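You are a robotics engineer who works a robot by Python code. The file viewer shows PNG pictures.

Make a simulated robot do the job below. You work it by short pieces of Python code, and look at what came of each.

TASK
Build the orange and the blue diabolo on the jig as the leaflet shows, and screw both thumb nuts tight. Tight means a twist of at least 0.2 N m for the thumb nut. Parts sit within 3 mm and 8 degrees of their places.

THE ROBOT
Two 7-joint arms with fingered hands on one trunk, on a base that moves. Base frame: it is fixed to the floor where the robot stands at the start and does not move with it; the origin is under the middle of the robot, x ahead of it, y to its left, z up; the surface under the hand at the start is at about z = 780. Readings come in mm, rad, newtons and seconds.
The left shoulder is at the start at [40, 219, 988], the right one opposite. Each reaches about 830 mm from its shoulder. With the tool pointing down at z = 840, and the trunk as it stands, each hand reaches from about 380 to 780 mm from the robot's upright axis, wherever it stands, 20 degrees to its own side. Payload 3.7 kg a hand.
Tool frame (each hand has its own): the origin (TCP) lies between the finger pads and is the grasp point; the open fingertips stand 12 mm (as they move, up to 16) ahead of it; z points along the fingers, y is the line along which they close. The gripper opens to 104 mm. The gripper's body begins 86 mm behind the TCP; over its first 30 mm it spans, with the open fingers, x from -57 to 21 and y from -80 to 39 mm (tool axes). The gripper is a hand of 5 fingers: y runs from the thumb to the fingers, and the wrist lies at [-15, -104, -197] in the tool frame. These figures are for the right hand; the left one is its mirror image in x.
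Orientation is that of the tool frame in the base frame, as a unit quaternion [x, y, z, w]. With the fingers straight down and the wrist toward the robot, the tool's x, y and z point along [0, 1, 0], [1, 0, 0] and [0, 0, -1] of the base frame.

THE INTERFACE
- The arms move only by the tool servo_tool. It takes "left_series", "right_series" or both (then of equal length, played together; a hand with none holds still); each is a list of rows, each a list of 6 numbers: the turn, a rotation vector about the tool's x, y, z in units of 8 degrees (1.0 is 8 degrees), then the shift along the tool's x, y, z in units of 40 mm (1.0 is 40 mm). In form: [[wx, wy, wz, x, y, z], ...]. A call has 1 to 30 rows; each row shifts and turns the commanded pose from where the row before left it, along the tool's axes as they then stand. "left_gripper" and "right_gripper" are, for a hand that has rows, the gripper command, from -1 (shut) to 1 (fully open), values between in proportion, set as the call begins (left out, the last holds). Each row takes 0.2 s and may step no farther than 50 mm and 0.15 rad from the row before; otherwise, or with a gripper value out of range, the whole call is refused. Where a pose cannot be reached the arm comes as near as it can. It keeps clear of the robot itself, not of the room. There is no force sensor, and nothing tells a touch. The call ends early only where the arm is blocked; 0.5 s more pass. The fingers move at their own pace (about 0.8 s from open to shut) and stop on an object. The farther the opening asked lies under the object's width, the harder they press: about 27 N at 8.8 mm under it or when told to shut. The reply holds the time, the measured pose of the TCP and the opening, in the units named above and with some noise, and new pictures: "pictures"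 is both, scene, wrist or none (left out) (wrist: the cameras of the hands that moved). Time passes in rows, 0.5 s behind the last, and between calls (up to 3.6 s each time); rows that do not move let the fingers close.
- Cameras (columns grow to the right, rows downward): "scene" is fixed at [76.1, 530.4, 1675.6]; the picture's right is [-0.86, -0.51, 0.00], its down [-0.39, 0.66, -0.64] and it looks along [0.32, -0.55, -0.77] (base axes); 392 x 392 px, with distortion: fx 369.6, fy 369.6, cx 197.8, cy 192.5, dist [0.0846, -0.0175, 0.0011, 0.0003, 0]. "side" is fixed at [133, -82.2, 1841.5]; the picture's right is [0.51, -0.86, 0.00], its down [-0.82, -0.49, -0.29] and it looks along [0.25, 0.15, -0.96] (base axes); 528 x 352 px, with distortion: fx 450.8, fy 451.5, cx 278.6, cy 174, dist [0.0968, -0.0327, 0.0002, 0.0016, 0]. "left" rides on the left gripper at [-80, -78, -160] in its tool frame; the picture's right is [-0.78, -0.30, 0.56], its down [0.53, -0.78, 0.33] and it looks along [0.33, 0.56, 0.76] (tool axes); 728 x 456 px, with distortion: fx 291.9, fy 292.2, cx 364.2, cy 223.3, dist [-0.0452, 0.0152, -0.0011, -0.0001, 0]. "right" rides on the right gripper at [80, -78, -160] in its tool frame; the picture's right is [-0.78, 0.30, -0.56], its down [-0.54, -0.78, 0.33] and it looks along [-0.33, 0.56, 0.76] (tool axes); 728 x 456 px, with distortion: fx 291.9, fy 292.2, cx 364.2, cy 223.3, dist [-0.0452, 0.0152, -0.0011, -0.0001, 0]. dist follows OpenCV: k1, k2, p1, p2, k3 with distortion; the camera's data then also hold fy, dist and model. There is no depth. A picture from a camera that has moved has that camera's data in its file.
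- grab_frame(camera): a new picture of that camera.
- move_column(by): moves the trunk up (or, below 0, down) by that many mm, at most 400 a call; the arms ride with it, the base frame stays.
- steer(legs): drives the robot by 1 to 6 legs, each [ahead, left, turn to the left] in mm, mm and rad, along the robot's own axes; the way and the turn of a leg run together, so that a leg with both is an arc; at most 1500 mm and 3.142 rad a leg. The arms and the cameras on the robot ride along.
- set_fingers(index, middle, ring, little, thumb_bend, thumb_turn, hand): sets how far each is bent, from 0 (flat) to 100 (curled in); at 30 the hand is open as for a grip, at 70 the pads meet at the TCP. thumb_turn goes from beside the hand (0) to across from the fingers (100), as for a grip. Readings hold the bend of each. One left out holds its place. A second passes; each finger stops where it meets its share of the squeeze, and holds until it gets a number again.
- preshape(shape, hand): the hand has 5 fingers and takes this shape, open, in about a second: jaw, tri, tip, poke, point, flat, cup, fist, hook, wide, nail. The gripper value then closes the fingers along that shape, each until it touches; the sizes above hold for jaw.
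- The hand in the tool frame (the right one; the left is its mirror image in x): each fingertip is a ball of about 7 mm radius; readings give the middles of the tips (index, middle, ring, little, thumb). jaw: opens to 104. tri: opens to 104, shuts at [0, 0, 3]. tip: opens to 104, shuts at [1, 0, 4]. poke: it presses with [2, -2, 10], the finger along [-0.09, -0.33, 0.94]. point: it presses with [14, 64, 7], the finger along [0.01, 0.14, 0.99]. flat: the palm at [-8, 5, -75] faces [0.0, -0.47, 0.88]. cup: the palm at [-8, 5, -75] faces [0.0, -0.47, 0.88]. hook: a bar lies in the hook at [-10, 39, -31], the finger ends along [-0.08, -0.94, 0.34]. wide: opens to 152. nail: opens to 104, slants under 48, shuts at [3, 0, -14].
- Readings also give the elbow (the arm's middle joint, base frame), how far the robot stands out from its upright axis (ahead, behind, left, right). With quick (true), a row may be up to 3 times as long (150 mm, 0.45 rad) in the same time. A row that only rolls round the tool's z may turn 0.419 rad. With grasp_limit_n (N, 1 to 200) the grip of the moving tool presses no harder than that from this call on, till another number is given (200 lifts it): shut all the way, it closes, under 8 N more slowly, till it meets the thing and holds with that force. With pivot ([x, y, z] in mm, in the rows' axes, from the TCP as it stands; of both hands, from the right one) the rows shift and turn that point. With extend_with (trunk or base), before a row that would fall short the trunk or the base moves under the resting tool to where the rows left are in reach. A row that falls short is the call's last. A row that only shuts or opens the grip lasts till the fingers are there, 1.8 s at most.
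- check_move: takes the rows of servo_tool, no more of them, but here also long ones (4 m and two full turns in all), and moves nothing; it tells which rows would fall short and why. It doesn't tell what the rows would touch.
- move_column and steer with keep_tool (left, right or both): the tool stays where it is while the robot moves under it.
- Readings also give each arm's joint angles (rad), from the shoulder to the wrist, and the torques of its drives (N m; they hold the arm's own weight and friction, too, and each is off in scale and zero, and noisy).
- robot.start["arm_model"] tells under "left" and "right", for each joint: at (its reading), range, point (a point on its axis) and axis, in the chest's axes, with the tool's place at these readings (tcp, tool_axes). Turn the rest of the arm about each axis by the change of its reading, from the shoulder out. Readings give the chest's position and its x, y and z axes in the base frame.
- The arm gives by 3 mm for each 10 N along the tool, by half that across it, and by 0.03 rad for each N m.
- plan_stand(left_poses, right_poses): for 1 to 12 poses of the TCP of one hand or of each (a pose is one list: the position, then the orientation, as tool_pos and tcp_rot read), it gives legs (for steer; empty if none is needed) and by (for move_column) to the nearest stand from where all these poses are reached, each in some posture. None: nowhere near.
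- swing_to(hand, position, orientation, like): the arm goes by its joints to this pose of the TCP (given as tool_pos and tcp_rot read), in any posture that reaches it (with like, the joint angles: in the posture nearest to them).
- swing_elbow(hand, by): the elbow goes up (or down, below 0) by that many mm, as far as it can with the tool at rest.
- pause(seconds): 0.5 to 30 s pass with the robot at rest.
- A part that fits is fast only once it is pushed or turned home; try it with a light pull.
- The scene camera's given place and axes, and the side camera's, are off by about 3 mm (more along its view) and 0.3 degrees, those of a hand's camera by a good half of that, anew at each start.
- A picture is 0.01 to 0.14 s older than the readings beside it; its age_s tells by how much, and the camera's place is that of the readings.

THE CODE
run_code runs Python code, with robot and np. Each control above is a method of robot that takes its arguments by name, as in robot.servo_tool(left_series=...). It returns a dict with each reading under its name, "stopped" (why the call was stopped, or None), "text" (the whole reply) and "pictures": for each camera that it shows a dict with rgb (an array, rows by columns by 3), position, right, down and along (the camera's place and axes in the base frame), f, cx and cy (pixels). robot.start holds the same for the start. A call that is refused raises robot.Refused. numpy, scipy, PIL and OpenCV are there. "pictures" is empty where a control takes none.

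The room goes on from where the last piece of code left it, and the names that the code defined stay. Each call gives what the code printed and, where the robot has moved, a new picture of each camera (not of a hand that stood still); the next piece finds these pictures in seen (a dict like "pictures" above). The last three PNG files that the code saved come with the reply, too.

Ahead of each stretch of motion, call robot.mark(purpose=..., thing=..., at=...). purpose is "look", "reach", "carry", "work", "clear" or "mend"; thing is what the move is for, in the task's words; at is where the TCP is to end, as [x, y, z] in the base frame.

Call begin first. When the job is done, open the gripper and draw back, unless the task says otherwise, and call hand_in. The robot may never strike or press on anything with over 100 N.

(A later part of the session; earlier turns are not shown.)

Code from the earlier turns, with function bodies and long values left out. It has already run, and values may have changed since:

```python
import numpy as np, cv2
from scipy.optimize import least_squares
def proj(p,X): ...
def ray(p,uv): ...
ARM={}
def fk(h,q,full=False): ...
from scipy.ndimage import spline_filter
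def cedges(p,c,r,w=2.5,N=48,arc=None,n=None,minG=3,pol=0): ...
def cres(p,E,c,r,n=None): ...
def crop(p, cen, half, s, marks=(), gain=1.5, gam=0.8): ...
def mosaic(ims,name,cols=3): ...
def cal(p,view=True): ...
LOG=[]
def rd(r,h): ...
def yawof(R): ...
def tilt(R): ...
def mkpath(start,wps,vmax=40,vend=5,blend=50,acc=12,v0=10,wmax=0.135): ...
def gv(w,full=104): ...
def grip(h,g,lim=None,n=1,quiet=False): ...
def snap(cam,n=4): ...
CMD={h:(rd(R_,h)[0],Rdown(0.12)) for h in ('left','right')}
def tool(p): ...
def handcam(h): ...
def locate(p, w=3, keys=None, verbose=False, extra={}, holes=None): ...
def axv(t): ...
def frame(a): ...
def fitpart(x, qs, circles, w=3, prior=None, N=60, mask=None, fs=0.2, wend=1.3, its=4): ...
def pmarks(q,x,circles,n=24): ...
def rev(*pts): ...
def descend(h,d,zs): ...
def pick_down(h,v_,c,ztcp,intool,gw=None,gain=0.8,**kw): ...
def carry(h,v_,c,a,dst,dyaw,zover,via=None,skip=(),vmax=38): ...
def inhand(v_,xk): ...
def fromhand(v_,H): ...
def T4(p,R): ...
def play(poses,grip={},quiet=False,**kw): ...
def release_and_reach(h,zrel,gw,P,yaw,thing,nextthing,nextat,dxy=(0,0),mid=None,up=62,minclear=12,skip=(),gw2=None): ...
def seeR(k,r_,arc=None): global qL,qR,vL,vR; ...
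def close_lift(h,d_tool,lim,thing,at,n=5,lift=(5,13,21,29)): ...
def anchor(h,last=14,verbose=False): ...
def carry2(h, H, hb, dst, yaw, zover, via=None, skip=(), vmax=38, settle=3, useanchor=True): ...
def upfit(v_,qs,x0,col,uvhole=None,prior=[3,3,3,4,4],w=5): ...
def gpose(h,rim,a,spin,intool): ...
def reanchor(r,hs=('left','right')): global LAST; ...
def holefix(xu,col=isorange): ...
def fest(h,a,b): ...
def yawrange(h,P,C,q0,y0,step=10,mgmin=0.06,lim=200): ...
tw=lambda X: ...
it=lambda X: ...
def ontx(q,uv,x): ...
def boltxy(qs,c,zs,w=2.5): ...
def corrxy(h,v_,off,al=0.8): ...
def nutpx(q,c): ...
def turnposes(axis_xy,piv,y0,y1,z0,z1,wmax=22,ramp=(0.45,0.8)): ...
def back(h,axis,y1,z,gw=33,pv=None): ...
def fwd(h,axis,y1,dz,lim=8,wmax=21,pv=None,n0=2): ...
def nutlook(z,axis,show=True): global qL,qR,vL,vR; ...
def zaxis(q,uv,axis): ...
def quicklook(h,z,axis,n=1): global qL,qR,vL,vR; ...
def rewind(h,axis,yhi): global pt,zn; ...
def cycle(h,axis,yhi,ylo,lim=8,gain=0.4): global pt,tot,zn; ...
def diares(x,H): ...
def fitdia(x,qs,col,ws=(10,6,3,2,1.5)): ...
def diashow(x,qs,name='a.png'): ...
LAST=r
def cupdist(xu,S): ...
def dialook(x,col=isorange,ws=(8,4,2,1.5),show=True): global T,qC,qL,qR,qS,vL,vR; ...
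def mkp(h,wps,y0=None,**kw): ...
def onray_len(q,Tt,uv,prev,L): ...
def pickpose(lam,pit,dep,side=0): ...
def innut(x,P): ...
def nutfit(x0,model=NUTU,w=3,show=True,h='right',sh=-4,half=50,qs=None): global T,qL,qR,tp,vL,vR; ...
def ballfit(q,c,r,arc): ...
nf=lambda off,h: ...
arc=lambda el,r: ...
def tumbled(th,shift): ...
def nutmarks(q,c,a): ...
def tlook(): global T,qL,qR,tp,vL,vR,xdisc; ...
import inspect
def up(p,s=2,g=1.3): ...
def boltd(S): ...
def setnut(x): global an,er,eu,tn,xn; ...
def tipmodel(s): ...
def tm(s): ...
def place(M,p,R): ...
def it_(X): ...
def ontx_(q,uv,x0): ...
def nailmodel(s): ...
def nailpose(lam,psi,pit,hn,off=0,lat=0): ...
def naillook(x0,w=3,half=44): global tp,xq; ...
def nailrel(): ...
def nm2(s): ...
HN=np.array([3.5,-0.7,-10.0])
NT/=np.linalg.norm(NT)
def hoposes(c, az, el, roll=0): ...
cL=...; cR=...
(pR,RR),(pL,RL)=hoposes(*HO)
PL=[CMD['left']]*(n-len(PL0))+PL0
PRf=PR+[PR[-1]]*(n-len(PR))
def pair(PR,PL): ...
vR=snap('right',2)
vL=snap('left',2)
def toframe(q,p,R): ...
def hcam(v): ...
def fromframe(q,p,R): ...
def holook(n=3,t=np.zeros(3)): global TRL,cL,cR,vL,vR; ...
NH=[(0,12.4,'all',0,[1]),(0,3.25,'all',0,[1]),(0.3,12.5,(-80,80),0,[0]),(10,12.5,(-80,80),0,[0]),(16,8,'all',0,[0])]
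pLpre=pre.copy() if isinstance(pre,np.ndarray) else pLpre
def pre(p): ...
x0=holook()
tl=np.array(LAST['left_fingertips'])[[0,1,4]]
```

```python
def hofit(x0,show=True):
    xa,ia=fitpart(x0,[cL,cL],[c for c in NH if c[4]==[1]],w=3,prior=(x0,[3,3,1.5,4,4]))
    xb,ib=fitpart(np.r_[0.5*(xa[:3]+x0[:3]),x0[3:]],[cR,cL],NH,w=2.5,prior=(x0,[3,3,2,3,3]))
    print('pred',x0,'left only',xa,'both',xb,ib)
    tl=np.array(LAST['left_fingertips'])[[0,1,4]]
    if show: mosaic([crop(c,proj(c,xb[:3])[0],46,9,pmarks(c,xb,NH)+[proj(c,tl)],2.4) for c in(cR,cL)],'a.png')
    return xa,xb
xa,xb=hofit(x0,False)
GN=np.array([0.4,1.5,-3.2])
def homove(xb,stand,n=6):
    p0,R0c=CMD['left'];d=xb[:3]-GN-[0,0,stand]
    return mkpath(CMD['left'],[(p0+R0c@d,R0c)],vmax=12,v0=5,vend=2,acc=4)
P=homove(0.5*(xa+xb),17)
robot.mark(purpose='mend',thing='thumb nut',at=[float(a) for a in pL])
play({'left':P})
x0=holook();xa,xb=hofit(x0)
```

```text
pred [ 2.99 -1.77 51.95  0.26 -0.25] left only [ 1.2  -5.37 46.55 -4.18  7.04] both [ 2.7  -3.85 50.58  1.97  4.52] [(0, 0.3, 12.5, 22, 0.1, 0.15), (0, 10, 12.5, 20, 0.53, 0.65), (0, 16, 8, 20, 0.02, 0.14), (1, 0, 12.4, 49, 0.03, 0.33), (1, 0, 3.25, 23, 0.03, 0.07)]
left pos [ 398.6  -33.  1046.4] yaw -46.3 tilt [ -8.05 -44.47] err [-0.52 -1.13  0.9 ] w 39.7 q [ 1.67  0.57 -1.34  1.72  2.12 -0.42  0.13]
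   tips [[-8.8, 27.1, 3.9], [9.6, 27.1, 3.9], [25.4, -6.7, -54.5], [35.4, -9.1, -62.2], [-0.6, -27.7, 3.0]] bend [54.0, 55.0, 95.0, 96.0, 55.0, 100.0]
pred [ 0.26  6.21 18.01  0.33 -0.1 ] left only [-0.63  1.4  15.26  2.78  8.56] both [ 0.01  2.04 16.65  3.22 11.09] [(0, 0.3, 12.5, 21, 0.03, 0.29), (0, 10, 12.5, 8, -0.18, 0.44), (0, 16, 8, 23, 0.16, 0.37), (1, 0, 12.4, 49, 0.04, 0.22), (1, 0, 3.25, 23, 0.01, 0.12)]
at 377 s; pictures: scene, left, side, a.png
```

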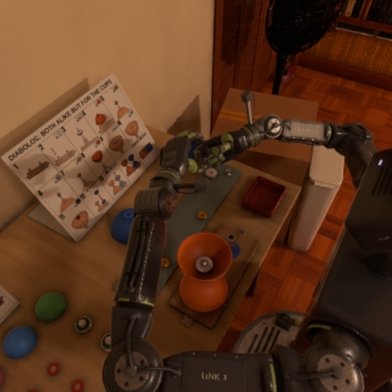

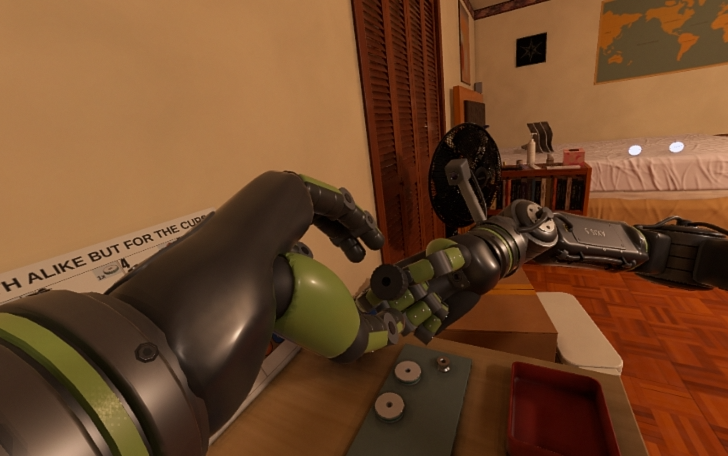

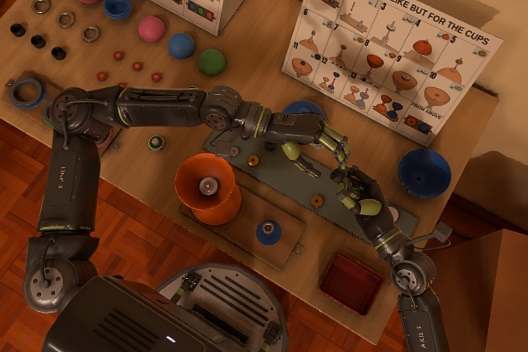

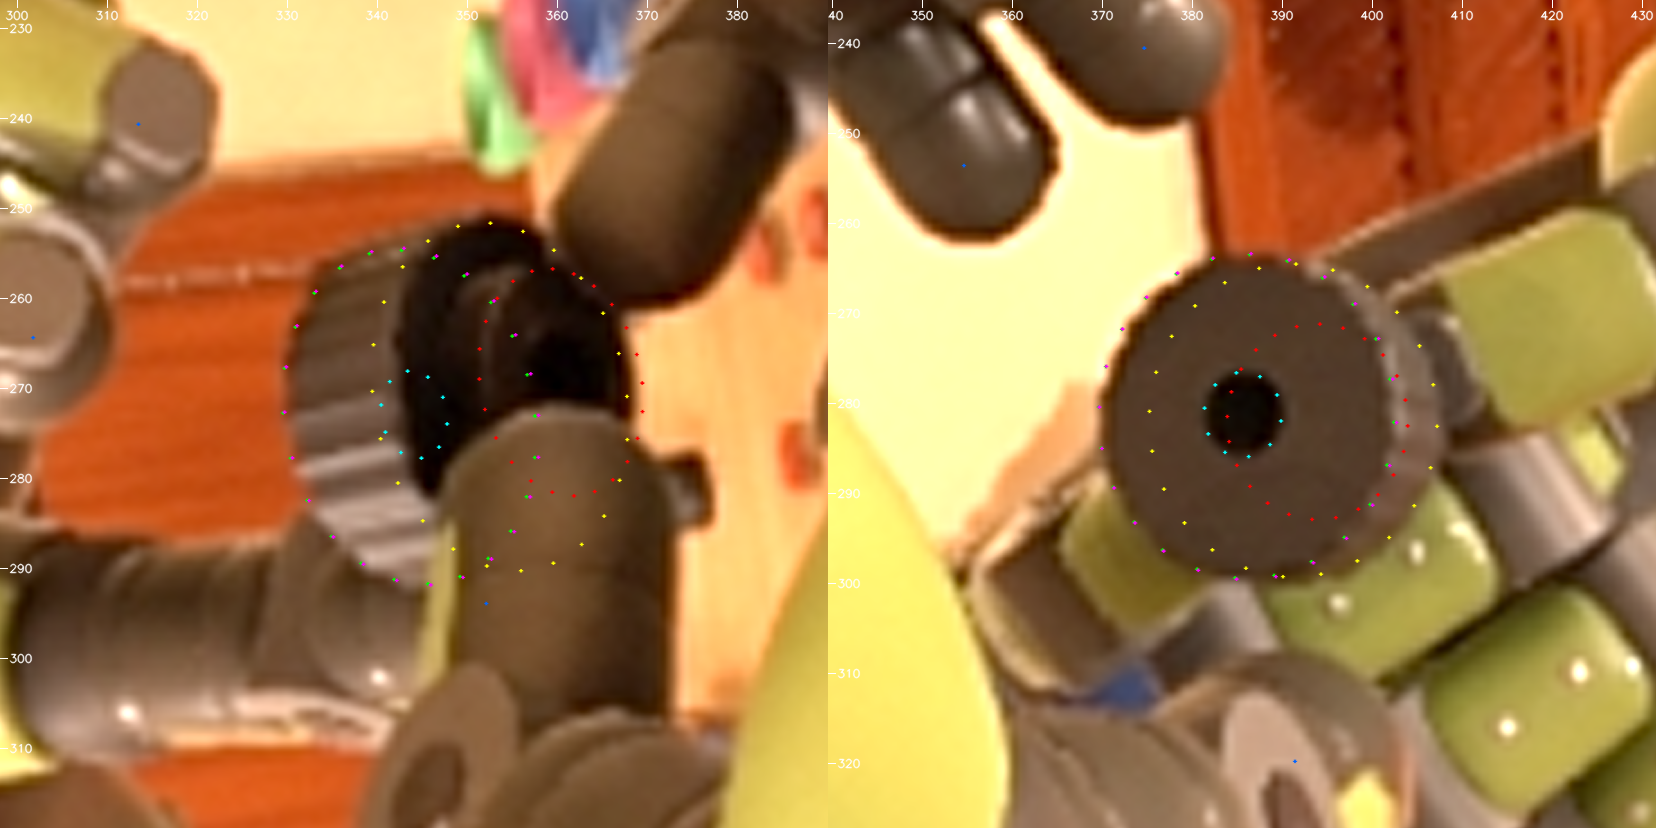

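```python
def hofit2(x0,t0=np.zeros(3),extra=[],show=True):
    x=np.array(x0,float);t=np.array(t0,float)
    def sh(t):
        o=dict(cR);o['position']=cR['position']+t;return o
    for w in(2.5,1.8,1.3,1.3):
        a=axv(x[3:5]);Es=[]
        for vi,dz,r,arc in[(1,0,12.4,(0,354)),(1,0,3.25,(0,345)),(1,10,12.4,(-50,50)),(0,0.3,12.5,(-80,70)),(0,9.8,12.4,(-80,45)),(0,16,7.9,(-80,45)),(0,16,3.3,(-120,20))]:
            q=cL if vi else sh(t);d=q['position']-x[:3];d=d-a*(d@a);az=np.degrees(np.arctan2(d[1],d[0]))
            if vi==0: arc=(-arc[1],-arc[0]) if FLIP else arc
            Es.append((vi,dz,r,cedges(q,x[:3]+a*dz,r,w,int(max(10,(arc[1]-arc[0])/8)),(az+arc[0],az+arc[1]),a,2.5,0)))
        def f(y):
            a=axv(y[3:5]);q0=sh(y[5:])
            return np.concatenate([cres(cL if vi else q0,E,y[:3]+a*dz,r,a) for vi,dz,r,E in Es]+[y[5:]/2.5*0.5,y[3:5]/8*0.3]+[(proj(q0,X)[0]-uv)*wt for X,uv,wt in extra])
        o=least_squares(f,np.r_[x,t],loss='soft_l1',f_scale=.3);x=o.x[:5];t=o.x[5:]
    q0=sh(t);tl=np.array(LAST['left_fingertips'])[[0,1,4]]
    print('nut',x,'t',t,'res',np.median(abs(o.fun)))
    if show: mosaic([crop(c,proj(c,x[:3])[0]+dd,46,9,pmarks(c,x,NH)+[np.r_[proj(c,tl),np.concatenate([E[0] for vi,dz,r,E in Es if vi==k])]],2.4) for k,(c,dd) in enumerate(((q0,[-10,0]),(cL,[0,0])))],'a.png')
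    return x,t
FLIP=False
xh,th_=hofit2(np.r_[xa[:3],1,4],xa[:3]-x0[:3])
```

```text
nut [-0.93  1.15 14.71  3.82  7.06] t [-2.74  0.81  1.26] res 0.14337107433529755
at 377 s; pictures: a.png
```

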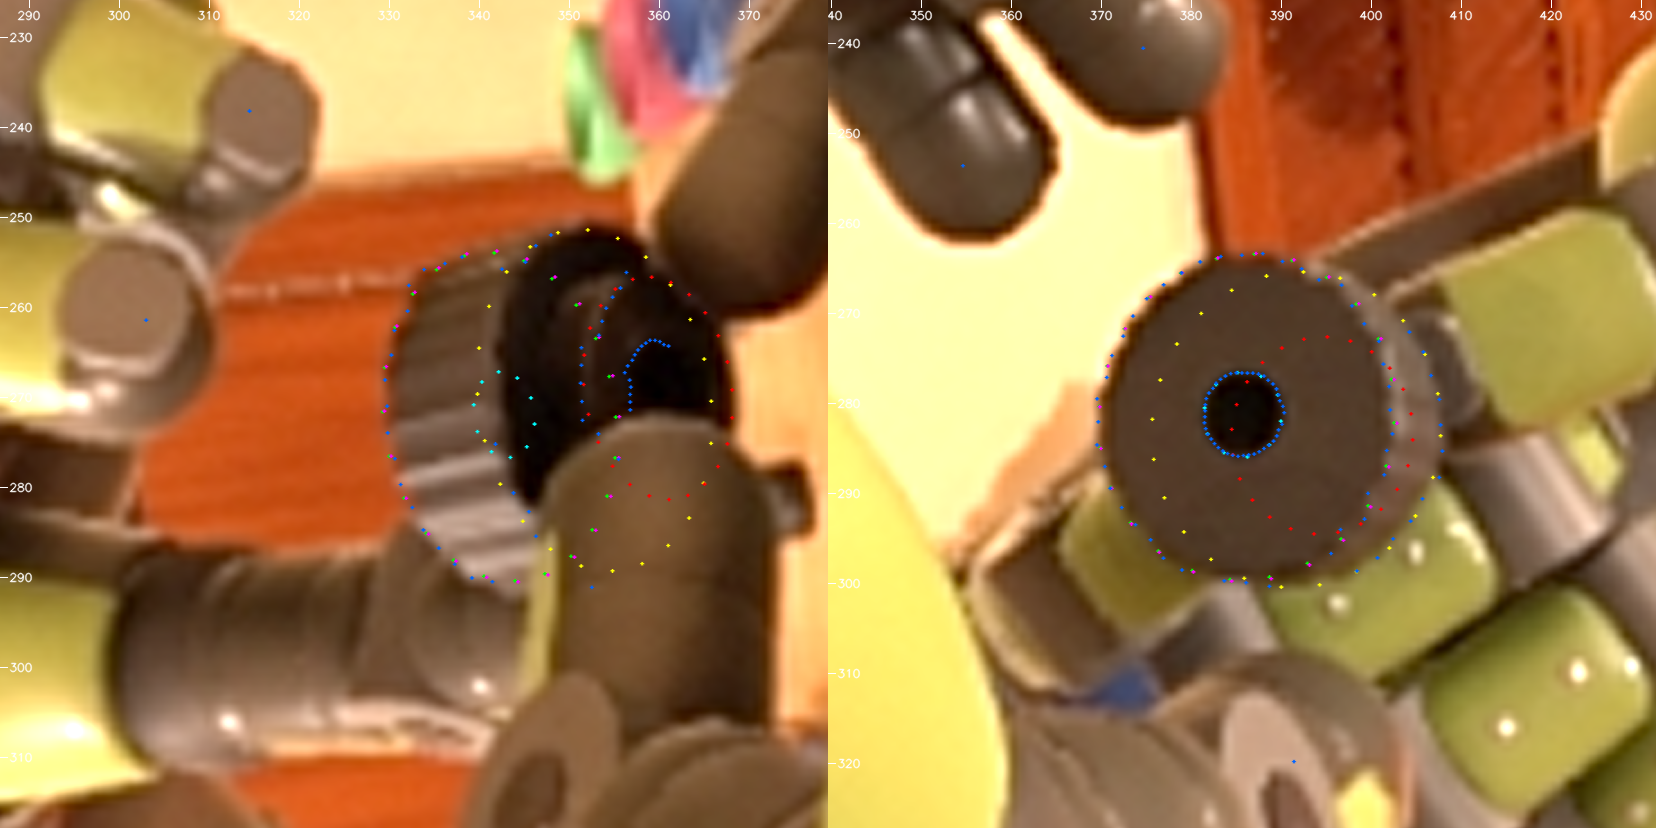

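```python
xn_=np.array([-0.3,1.7,16.0]);a_=axv([3,5.5]);GN=np.array([0.4,1.5,-2.2])
p0,R0c=CMD['left'];Ra=frame(a_)
P=mkpath(CMD['left'],[(p0+R0c@(xn_-Ra@GN),R0c@Ra)],vmax=6,v0=4,vend=2,acc=2,wmax=0.03)
play({'left':P})
x0=holook();print(x0)
xh,th_=hofit2(np.r_[GN,0,0],GN-x0[:3])
```

```text
left pos [ 395.2  -48.  1035.8] yaw -42.0 tilt [ -2.73 -46.62] err [-1.16 -1.5   1.06] w 39.7 q [ 1.79  0.59 -1.57  1.82  1.93 -0.14  0.35]
   tips [[-8.8, 27.1, 3.9], [9.6, 27.1, 3.9], [25.4, -6.7, -54.5], [35.4, -9.1, -62.2], [-0.6, -27.7, 3.0]] bend [54.0, 55.0, 95.0, 96.0, 55.0, 100.0]
[ 1.5   5.84 -0.   -2.49 -5.51]
nut [ 0.26  0.61 -2.84  1.18  1.23] t [-3.17  0.04  2.14] res 0.19463022252721557
at 378 s; pictures: scene, left, side, a.png
```

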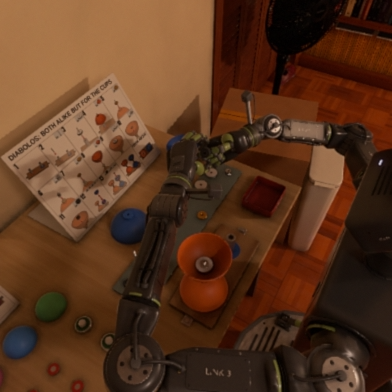

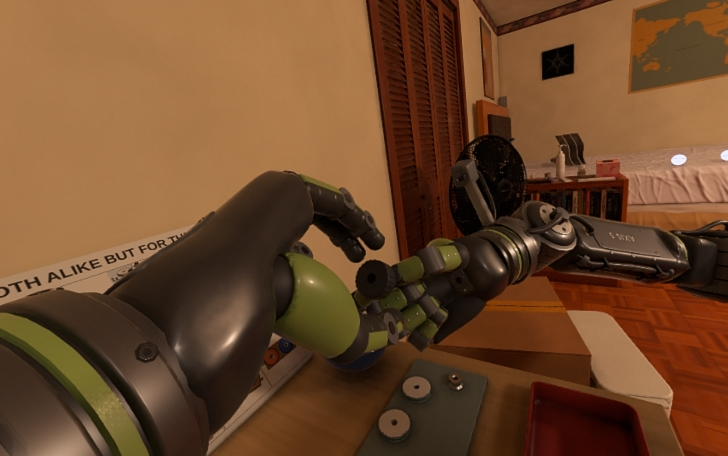

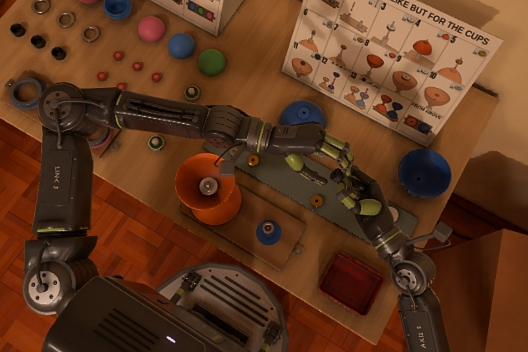

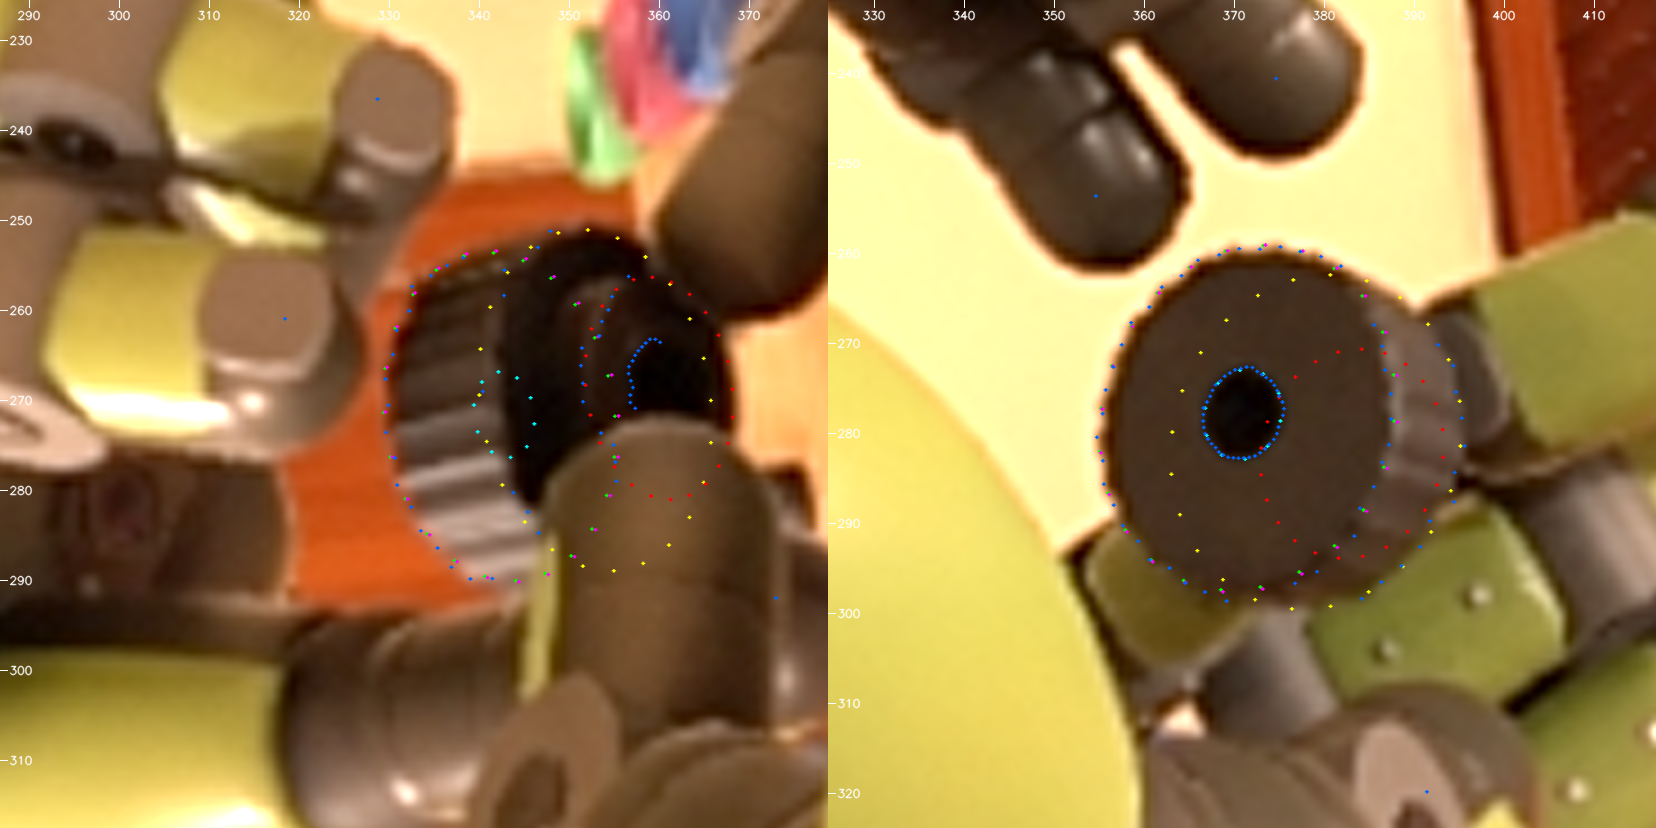

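```python
grip('left',-1,lim=7,n=1)
if LAST['left_width']>24: grip('left',-1,lim=7,n=1)
print(LAST['right_width'])
x0=holook(1);xh,th_=hofit2(xh,th_)
```

```text
left pos [ 395.4  -47.8 1035.7] yaw -41.9 tilt [ -2.58 -46.6 ] err [-0.96 -1.3   0.96] w 19.5 q [ 1.79  0.59 -1.57  1.82  1.93 -0.14  0.35]
   tips [[-9.7, 16.1, 3.2], [9.0, 18.3, 4.1], [25.2, -7.6, -59.9], [36.3, -7.8, -66.2], [0.1, -18.1, 2.2]] bend [63.0, 62.0, 98.0, 99.0, 63.0, 100.0]
9.5
nut [ 0.76 -0.07 -2.51 -2.74  3.14] t [-1.19 -2.42 -0.28] res 0.16588388476261565
at 380 s; pictures: scene, left, side, a.png
```

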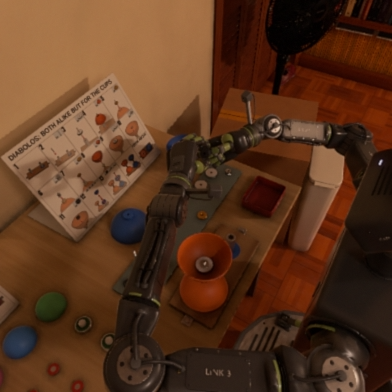

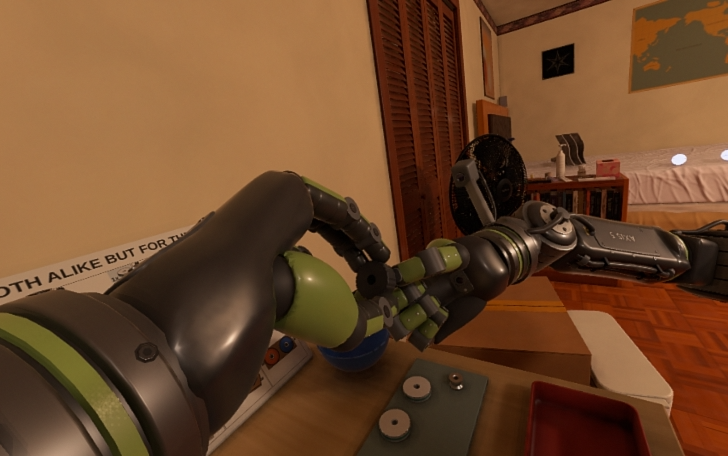

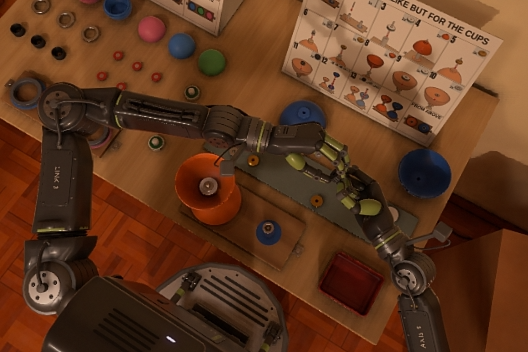

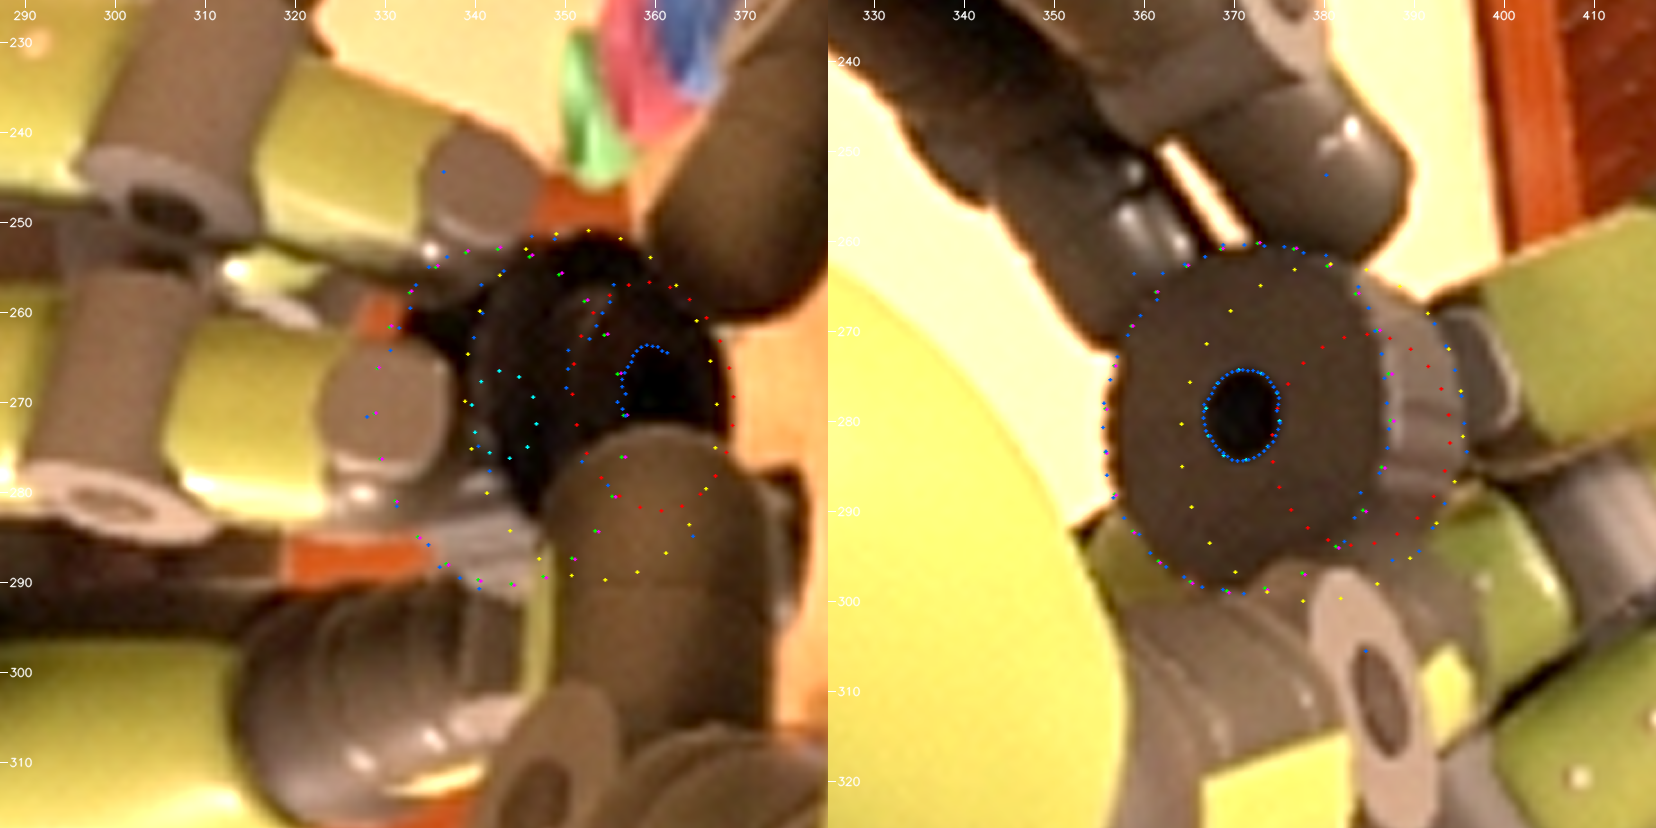

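```python
for i in range(93,126):
    r=LOG[i];p,R=rd(r,'left');print(i,r['time_s'],p.round(1),'yaw %.0f'%yawof(R),tilt(R).round(1),'w',r['left_width'],np.array(r['left_fingertips'])[[0,1,4]].tolist(),'t7',r['left_joint torques'][6],r['left_joint torques'][4:6],r['stopped'])
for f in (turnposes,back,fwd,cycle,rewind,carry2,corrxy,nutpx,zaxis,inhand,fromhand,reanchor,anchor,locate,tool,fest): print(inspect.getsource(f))
```

```text
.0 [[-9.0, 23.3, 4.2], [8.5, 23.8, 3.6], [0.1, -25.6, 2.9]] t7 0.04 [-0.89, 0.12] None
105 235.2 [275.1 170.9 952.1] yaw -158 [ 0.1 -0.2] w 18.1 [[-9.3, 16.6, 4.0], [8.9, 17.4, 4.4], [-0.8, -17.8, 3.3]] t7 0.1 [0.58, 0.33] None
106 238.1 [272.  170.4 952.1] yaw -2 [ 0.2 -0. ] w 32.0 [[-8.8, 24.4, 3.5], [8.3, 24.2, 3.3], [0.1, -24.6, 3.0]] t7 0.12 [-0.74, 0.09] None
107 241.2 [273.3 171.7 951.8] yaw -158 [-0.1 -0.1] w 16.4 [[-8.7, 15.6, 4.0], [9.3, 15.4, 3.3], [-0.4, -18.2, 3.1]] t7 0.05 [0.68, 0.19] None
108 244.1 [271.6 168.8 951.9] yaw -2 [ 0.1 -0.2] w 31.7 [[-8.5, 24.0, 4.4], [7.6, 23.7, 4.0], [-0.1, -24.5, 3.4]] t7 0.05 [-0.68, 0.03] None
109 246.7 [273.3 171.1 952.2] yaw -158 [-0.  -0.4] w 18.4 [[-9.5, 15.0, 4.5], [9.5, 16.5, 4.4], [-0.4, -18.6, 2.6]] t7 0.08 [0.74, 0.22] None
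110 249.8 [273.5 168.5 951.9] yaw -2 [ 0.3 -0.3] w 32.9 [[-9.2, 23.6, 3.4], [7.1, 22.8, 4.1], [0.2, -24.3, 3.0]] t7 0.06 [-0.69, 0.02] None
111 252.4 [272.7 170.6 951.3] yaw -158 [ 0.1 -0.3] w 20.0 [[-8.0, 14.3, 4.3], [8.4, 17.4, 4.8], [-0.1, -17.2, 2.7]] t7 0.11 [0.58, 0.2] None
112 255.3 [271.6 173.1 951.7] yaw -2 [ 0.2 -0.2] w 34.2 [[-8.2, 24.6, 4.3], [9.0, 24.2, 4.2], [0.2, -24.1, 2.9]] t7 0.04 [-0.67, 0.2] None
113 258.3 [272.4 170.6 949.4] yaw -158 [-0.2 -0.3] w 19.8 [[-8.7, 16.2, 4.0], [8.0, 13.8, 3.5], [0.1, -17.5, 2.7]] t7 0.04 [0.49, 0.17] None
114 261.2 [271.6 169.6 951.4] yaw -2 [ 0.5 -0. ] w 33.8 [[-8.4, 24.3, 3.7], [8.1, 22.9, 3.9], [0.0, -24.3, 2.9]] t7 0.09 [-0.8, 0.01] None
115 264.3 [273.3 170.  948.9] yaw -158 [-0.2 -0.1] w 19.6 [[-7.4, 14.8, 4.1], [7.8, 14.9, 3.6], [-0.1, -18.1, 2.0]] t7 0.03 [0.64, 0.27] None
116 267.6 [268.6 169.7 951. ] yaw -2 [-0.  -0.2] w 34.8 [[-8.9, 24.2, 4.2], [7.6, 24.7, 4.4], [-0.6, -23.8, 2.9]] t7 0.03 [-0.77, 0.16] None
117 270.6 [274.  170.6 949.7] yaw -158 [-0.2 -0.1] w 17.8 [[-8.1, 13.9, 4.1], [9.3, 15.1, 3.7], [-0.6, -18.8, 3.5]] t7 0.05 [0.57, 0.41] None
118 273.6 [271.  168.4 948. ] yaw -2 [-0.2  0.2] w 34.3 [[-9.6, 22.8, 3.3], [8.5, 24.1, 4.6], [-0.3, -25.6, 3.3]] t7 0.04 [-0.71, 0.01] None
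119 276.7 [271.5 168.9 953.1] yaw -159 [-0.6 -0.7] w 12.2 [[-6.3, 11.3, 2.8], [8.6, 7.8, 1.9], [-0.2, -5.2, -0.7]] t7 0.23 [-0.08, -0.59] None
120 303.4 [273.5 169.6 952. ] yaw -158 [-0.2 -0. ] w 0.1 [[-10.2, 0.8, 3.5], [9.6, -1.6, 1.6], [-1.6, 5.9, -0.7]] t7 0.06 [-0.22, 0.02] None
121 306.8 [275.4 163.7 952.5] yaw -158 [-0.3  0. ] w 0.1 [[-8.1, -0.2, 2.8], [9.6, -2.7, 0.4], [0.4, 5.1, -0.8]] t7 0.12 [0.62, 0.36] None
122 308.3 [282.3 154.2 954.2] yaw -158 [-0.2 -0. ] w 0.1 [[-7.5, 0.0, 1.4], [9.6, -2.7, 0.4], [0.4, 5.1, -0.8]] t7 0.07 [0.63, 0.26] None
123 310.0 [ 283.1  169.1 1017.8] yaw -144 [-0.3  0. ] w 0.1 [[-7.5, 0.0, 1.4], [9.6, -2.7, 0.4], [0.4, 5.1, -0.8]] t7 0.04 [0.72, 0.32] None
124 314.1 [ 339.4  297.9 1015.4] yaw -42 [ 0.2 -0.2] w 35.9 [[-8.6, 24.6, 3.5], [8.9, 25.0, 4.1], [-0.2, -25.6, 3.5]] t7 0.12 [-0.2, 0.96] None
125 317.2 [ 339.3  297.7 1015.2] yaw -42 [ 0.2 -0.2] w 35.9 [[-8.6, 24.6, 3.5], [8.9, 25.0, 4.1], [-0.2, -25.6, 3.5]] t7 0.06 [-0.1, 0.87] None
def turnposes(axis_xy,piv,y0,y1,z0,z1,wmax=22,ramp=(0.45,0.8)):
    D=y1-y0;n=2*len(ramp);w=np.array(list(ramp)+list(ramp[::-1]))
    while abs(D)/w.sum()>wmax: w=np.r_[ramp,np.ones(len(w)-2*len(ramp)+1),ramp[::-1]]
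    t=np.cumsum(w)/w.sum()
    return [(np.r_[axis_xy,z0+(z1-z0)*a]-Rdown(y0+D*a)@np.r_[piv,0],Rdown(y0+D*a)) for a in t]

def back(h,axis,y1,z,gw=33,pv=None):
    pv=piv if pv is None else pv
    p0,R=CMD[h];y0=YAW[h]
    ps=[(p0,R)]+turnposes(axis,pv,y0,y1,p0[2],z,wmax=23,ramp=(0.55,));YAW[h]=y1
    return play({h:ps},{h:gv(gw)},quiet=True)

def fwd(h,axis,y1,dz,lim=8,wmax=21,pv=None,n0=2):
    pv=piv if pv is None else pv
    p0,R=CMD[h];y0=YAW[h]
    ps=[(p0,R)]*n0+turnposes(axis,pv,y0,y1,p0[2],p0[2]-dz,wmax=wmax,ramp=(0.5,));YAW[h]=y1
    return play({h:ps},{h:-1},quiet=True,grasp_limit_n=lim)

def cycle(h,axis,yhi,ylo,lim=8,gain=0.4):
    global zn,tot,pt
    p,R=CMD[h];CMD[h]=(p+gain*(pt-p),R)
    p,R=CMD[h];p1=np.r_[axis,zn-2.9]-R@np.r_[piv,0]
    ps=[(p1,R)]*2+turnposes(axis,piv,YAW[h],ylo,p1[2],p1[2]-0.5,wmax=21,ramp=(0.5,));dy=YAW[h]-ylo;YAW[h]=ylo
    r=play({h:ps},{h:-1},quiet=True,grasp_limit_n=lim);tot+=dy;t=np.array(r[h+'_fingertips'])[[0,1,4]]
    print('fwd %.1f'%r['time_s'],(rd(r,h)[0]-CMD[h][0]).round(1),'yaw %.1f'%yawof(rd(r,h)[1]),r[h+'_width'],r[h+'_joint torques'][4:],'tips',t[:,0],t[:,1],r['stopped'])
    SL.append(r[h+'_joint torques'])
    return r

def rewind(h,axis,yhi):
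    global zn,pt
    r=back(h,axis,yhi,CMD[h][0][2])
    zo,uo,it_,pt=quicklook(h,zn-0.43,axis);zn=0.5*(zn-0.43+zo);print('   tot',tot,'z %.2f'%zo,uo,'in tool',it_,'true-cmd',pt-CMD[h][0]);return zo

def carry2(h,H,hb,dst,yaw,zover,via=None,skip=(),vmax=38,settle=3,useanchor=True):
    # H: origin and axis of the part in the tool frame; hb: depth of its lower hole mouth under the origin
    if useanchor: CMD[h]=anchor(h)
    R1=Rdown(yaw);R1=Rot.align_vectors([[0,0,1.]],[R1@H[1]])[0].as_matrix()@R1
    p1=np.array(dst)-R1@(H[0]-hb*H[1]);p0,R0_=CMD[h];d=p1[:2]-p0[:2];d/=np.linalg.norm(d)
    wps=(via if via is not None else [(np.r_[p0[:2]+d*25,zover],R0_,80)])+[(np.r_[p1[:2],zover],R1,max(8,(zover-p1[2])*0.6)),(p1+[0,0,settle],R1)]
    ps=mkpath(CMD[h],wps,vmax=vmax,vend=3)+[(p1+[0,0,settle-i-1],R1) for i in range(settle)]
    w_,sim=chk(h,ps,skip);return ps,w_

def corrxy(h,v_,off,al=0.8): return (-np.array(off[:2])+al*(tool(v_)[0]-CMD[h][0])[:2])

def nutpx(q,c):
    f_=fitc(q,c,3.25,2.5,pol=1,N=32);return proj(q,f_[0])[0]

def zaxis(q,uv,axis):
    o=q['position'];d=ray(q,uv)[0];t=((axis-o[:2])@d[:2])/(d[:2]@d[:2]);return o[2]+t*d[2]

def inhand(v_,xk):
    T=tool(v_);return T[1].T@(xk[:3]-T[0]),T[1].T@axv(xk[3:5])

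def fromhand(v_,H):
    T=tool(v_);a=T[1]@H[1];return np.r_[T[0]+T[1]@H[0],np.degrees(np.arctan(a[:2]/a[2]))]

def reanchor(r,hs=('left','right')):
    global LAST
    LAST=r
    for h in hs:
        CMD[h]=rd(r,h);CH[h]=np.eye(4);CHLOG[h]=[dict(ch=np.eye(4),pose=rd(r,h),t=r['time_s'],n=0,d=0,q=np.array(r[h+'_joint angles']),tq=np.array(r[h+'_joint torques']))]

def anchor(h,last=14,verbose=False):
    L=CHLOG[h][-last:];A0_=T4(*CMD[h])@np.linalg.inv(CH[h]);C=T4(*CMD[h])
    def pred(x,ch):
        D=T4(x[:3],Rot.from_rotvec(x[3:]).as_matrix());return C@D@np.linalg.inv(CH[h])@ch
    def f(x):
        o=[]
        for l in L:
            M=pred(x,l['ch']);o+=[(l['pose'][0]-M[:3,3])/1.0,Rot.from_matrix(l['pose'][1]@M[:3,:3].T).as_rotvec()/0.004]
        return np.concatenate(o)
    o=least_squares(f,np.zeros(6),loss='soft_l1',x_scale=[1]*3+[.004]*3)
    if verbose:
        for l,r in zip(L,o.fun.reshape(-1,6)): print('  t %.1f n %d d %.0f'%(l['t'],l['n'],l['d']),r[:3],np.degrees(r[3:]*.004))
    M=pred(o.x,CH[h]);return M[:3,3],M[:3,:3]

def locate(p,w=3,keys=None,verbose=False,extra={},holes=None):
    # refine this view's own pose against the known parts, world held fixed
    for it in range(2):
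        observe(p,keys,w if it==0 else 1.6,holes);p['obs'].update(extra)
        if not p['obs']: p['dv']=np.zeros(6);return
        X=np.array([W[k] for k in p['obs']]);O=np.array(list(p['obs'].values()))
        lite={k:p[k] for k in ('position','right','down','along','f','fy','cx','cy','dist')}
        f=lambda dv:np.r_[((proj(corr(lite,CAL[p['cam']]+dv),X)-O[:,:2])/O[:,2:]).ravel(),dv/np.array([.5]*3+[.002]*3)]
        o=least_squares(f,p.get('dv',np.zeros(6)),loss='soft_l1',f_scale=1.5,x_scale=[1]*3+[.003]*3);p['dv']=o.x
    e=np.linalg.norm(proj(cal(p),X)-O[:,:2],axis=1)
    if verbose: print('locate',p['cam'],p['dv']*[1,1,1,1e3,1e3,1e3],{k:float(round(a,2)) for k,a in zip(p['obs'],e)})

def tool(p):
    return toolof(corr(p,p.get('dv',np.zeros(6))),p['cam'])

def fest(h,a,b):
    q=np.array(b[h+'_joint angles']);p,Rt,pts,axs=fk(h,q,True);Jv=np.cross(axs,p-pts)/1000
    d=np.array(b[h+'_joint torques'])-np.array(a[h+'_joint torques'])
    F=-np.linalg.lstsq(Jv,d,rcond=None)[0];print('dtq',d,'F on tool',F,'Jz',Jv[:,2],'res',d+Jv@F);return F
at 380 s; pictures: none, as the robot has not moved
```

```python
p0,R0c=CMD['right']
play({'right':[CMD['right']]*2+[(p0-R0c@NT*d,R0c) for d in(3,9,17,25)]},{'right':gv(30)})
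x0=holook(2);print(x0)
xa,ia=fitpart(xh,[cL,cL],[(0,12.4,'all',0,[1]),(0,3.25,'all',0,[1]),(10,12.4,(-50,40),0,[1])],w=2,prior=(xh,[2,2,1,4,4]));print(xa,ia,LAST['left_width'])
mosaic([crop(cR,(325,285),46,9,[],2.4),crop(cL,(371,279),46,9,pmarks(cL,xa,NH[:4]),2.4)],'a.png')
A=ARM['left'];print({k:np.round(v,3) if not isinstance(v,str) else v for k,v in A.items()})
q=np.array(LAST['left_joint angles']);p,Rt,pts,axs=fk('left',q,True);print('axis7 in tool',Rt.T@axs[6],Rt.T@(pts[6]-p))
r=robot.check_move(left_series=[[0]*6]);print(r.keys())
```

```text
right pos [ 392.8  -73.2 1014.6] yaw 17.7 tilt [-4.66 53.35] err [ 0.63 -1.76 -0.58] w 29.7 q [ 0.76  1.15 -0.61  2.02 -0.79  0.54 -1.82]
   tips [[2.0, 22.1, -14.6], [-8.7, -3.8, -47.0], [-25.0, -7.9, -55.3], [-36.0, -8.1, -62.3], [2.9, -22.5, -15.1]] bend [70.0, 93.0, 95.0, 96.0, 50.0, 100.0]
[ 0.15  5.3  25.44 -2.85 -5.47]
[ 0.71 -0.37 -2.7  -3.84  3.34] [(1, 0, 12.4, 44, 0.02, 0.2), (1, 0, 3.25, 23, -0.0, 0.08), (1, 10, 12.4, 11, -0.19, 0.2)] 19.6
{'q0': array([ 1.61,  0.9 , -0.62,  1.62,  1.2 , -2.01,  0.46]), 'rng': array([[-1.15,  2.97],
       [-0.4 ,  2.57],
       [-2.57,  2.57],
       [ 0.04,  2.51],
       [-2.86,  2.86],
       [-2.01,  2.01],
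       [-3.  ,  3.  ]]), 'pt': array([[ 38.5, 149.9,   0.8],
       [ 38.5, 218.4,   0.8],
       [ 97.3, 293.2,   3.5],
       [242.9, 460.4,  26.3],
       [292.3, 438.5, 105.4],
       [370.1, 359.3, 270.7],
       [403.3, 359.4, 226.8]]), 'ax': array([[ 0.  , -1.  , -0.  ],
       [-0.04, -0.  ,  1.  ],
       [-0.62, -0.79, -0.03],
       [ 0.66, -0.5 , -0.55],
       [-0.39,  0.4 , -0.83],
       [-0.35, -0.9 , -0.27],
       [-0.6 , -0.  ,  0.8 ]]), 'tcp': array([475. , 344.5,  73.7]), 'Rt': array([[-0.,  1.,  0.],
       [ 1.,  0.,  0.],
       [ 0.,  0., -1.]])}
axis7 in tool [-0.  -0.6 -0.8] [  15.    -71.32 -153.27]
dict_keys(['stopped', 'text', 'every row is in reach', 'left fingertips at the last pose, as now bent (base frame)', 'pictures'])
at 382 s; pictures: scene, right, side, a.png
```

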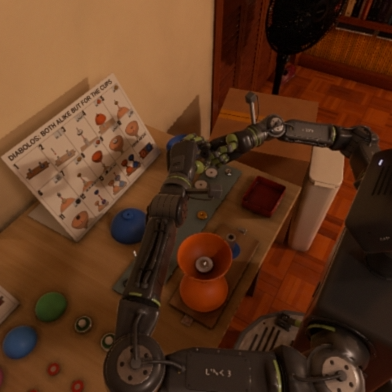

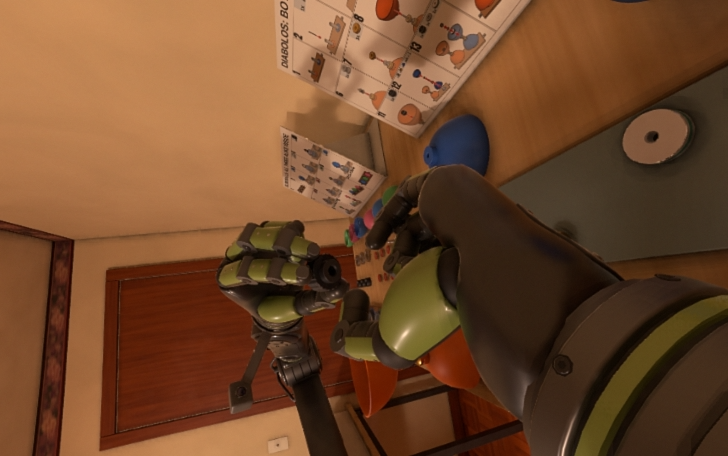

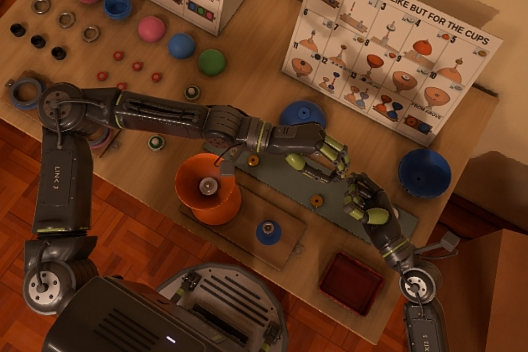

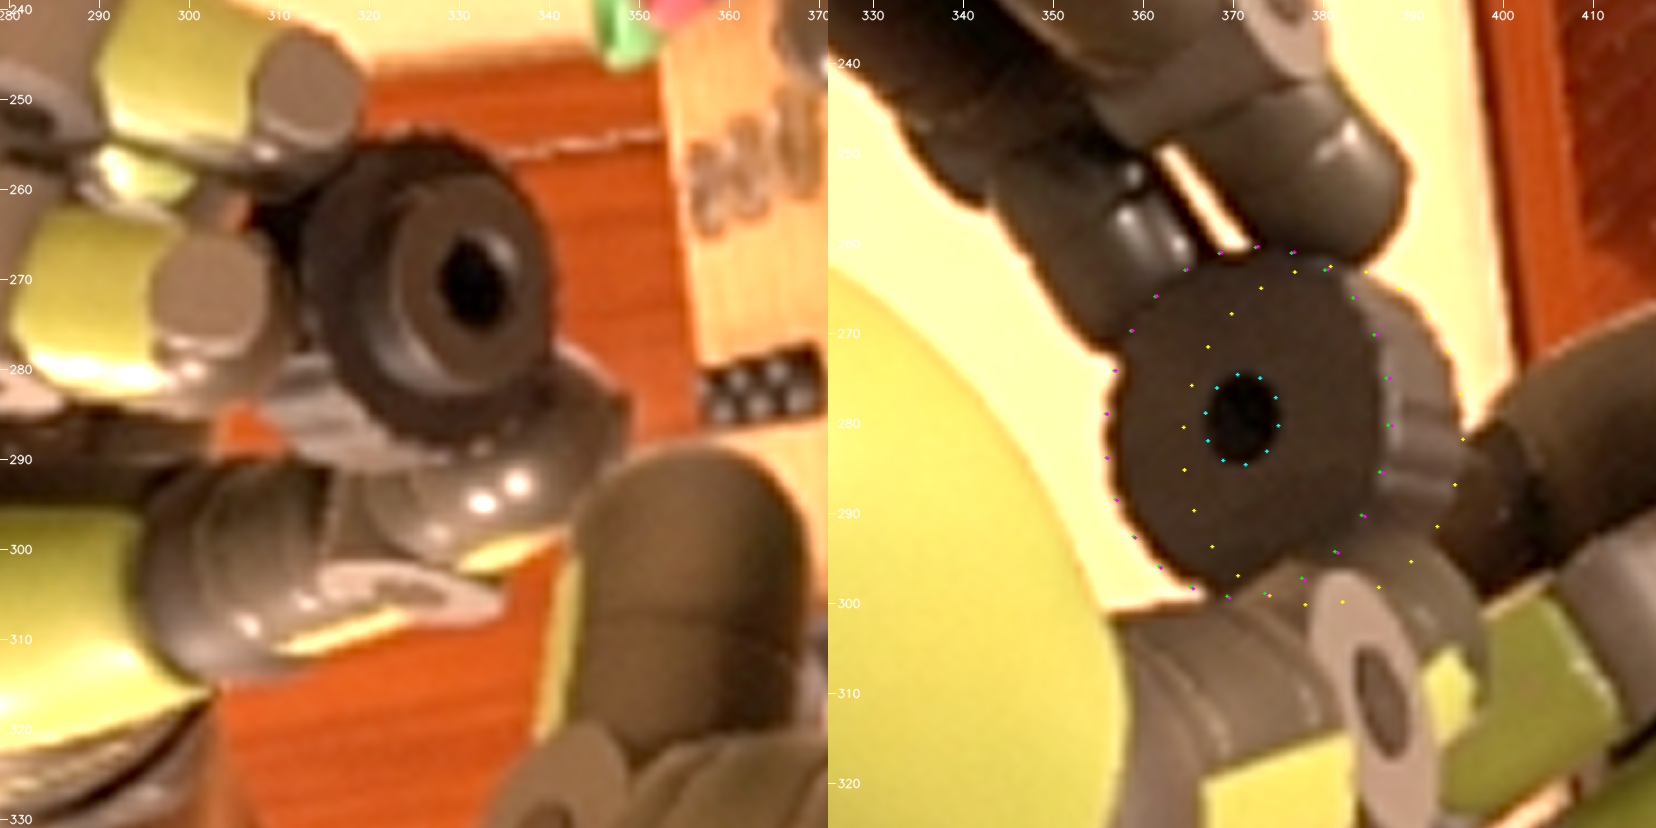

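```python
a0=axv([0,2]);c0=xa[:3]
# move the right camera so that the hub hole falls on its pixel
ct=dict(cR);X=c0+16*a0;d=ray(cR,np.array([331.7,270.3]))[0];ct['position']=cR['position']+(X-cR['position'])-d*((X-cR['position'])@d);print(ct['position']-cR['position'])
MH=[(16,7.6,'all',0),(16,3.4,'all',0),(10,12.2,(20,180),0),(10,12.2,(-180,-100),0),(10.2,8.0,(-70,60),0)]
for t0 in([0,2],[-4,4],[3,-2]):
    xr,info=fitpart(np.r_[X-16*axv(t0),t0],[ct],MH,w=2,prior=(np.r_[c0,0,2],[3,3,2,10,10]));print(xr,[i[3:] for i in info])
mosaic([crop(ct,(328,272),26,16,pmarks(ct,xr,MH),2.6)],'a.png')
```

```text
[-1.61 -2.66  1.12]
[ 0.36  0.08  0.39 -4.45  8.32] [(28, -0.22, 0.48), (23, 0.27, 0.47), (18, 0.08, 0.14), (11, -0.03, 0.13), (6, 0.82, 0.82)]
[ 0.37  0.09  0.41 -4.39  8.3 ] [(28, -0.21, 0.35), (23, 0.28, 0.47), (18, 0.08, 0.16), (11, -0.07, 0.17), (6, 0.8, 0.8)]
[ 0.22  0.31  0.65 -4.43  8.13] [(29, -0.25, 0.41), (23, 0.22, 0.45), (18, 0.14, 0.18), (11, -0.02, 0.09), (6, 0.77, 0.77)]
at 382 s; pictures: a.png
```

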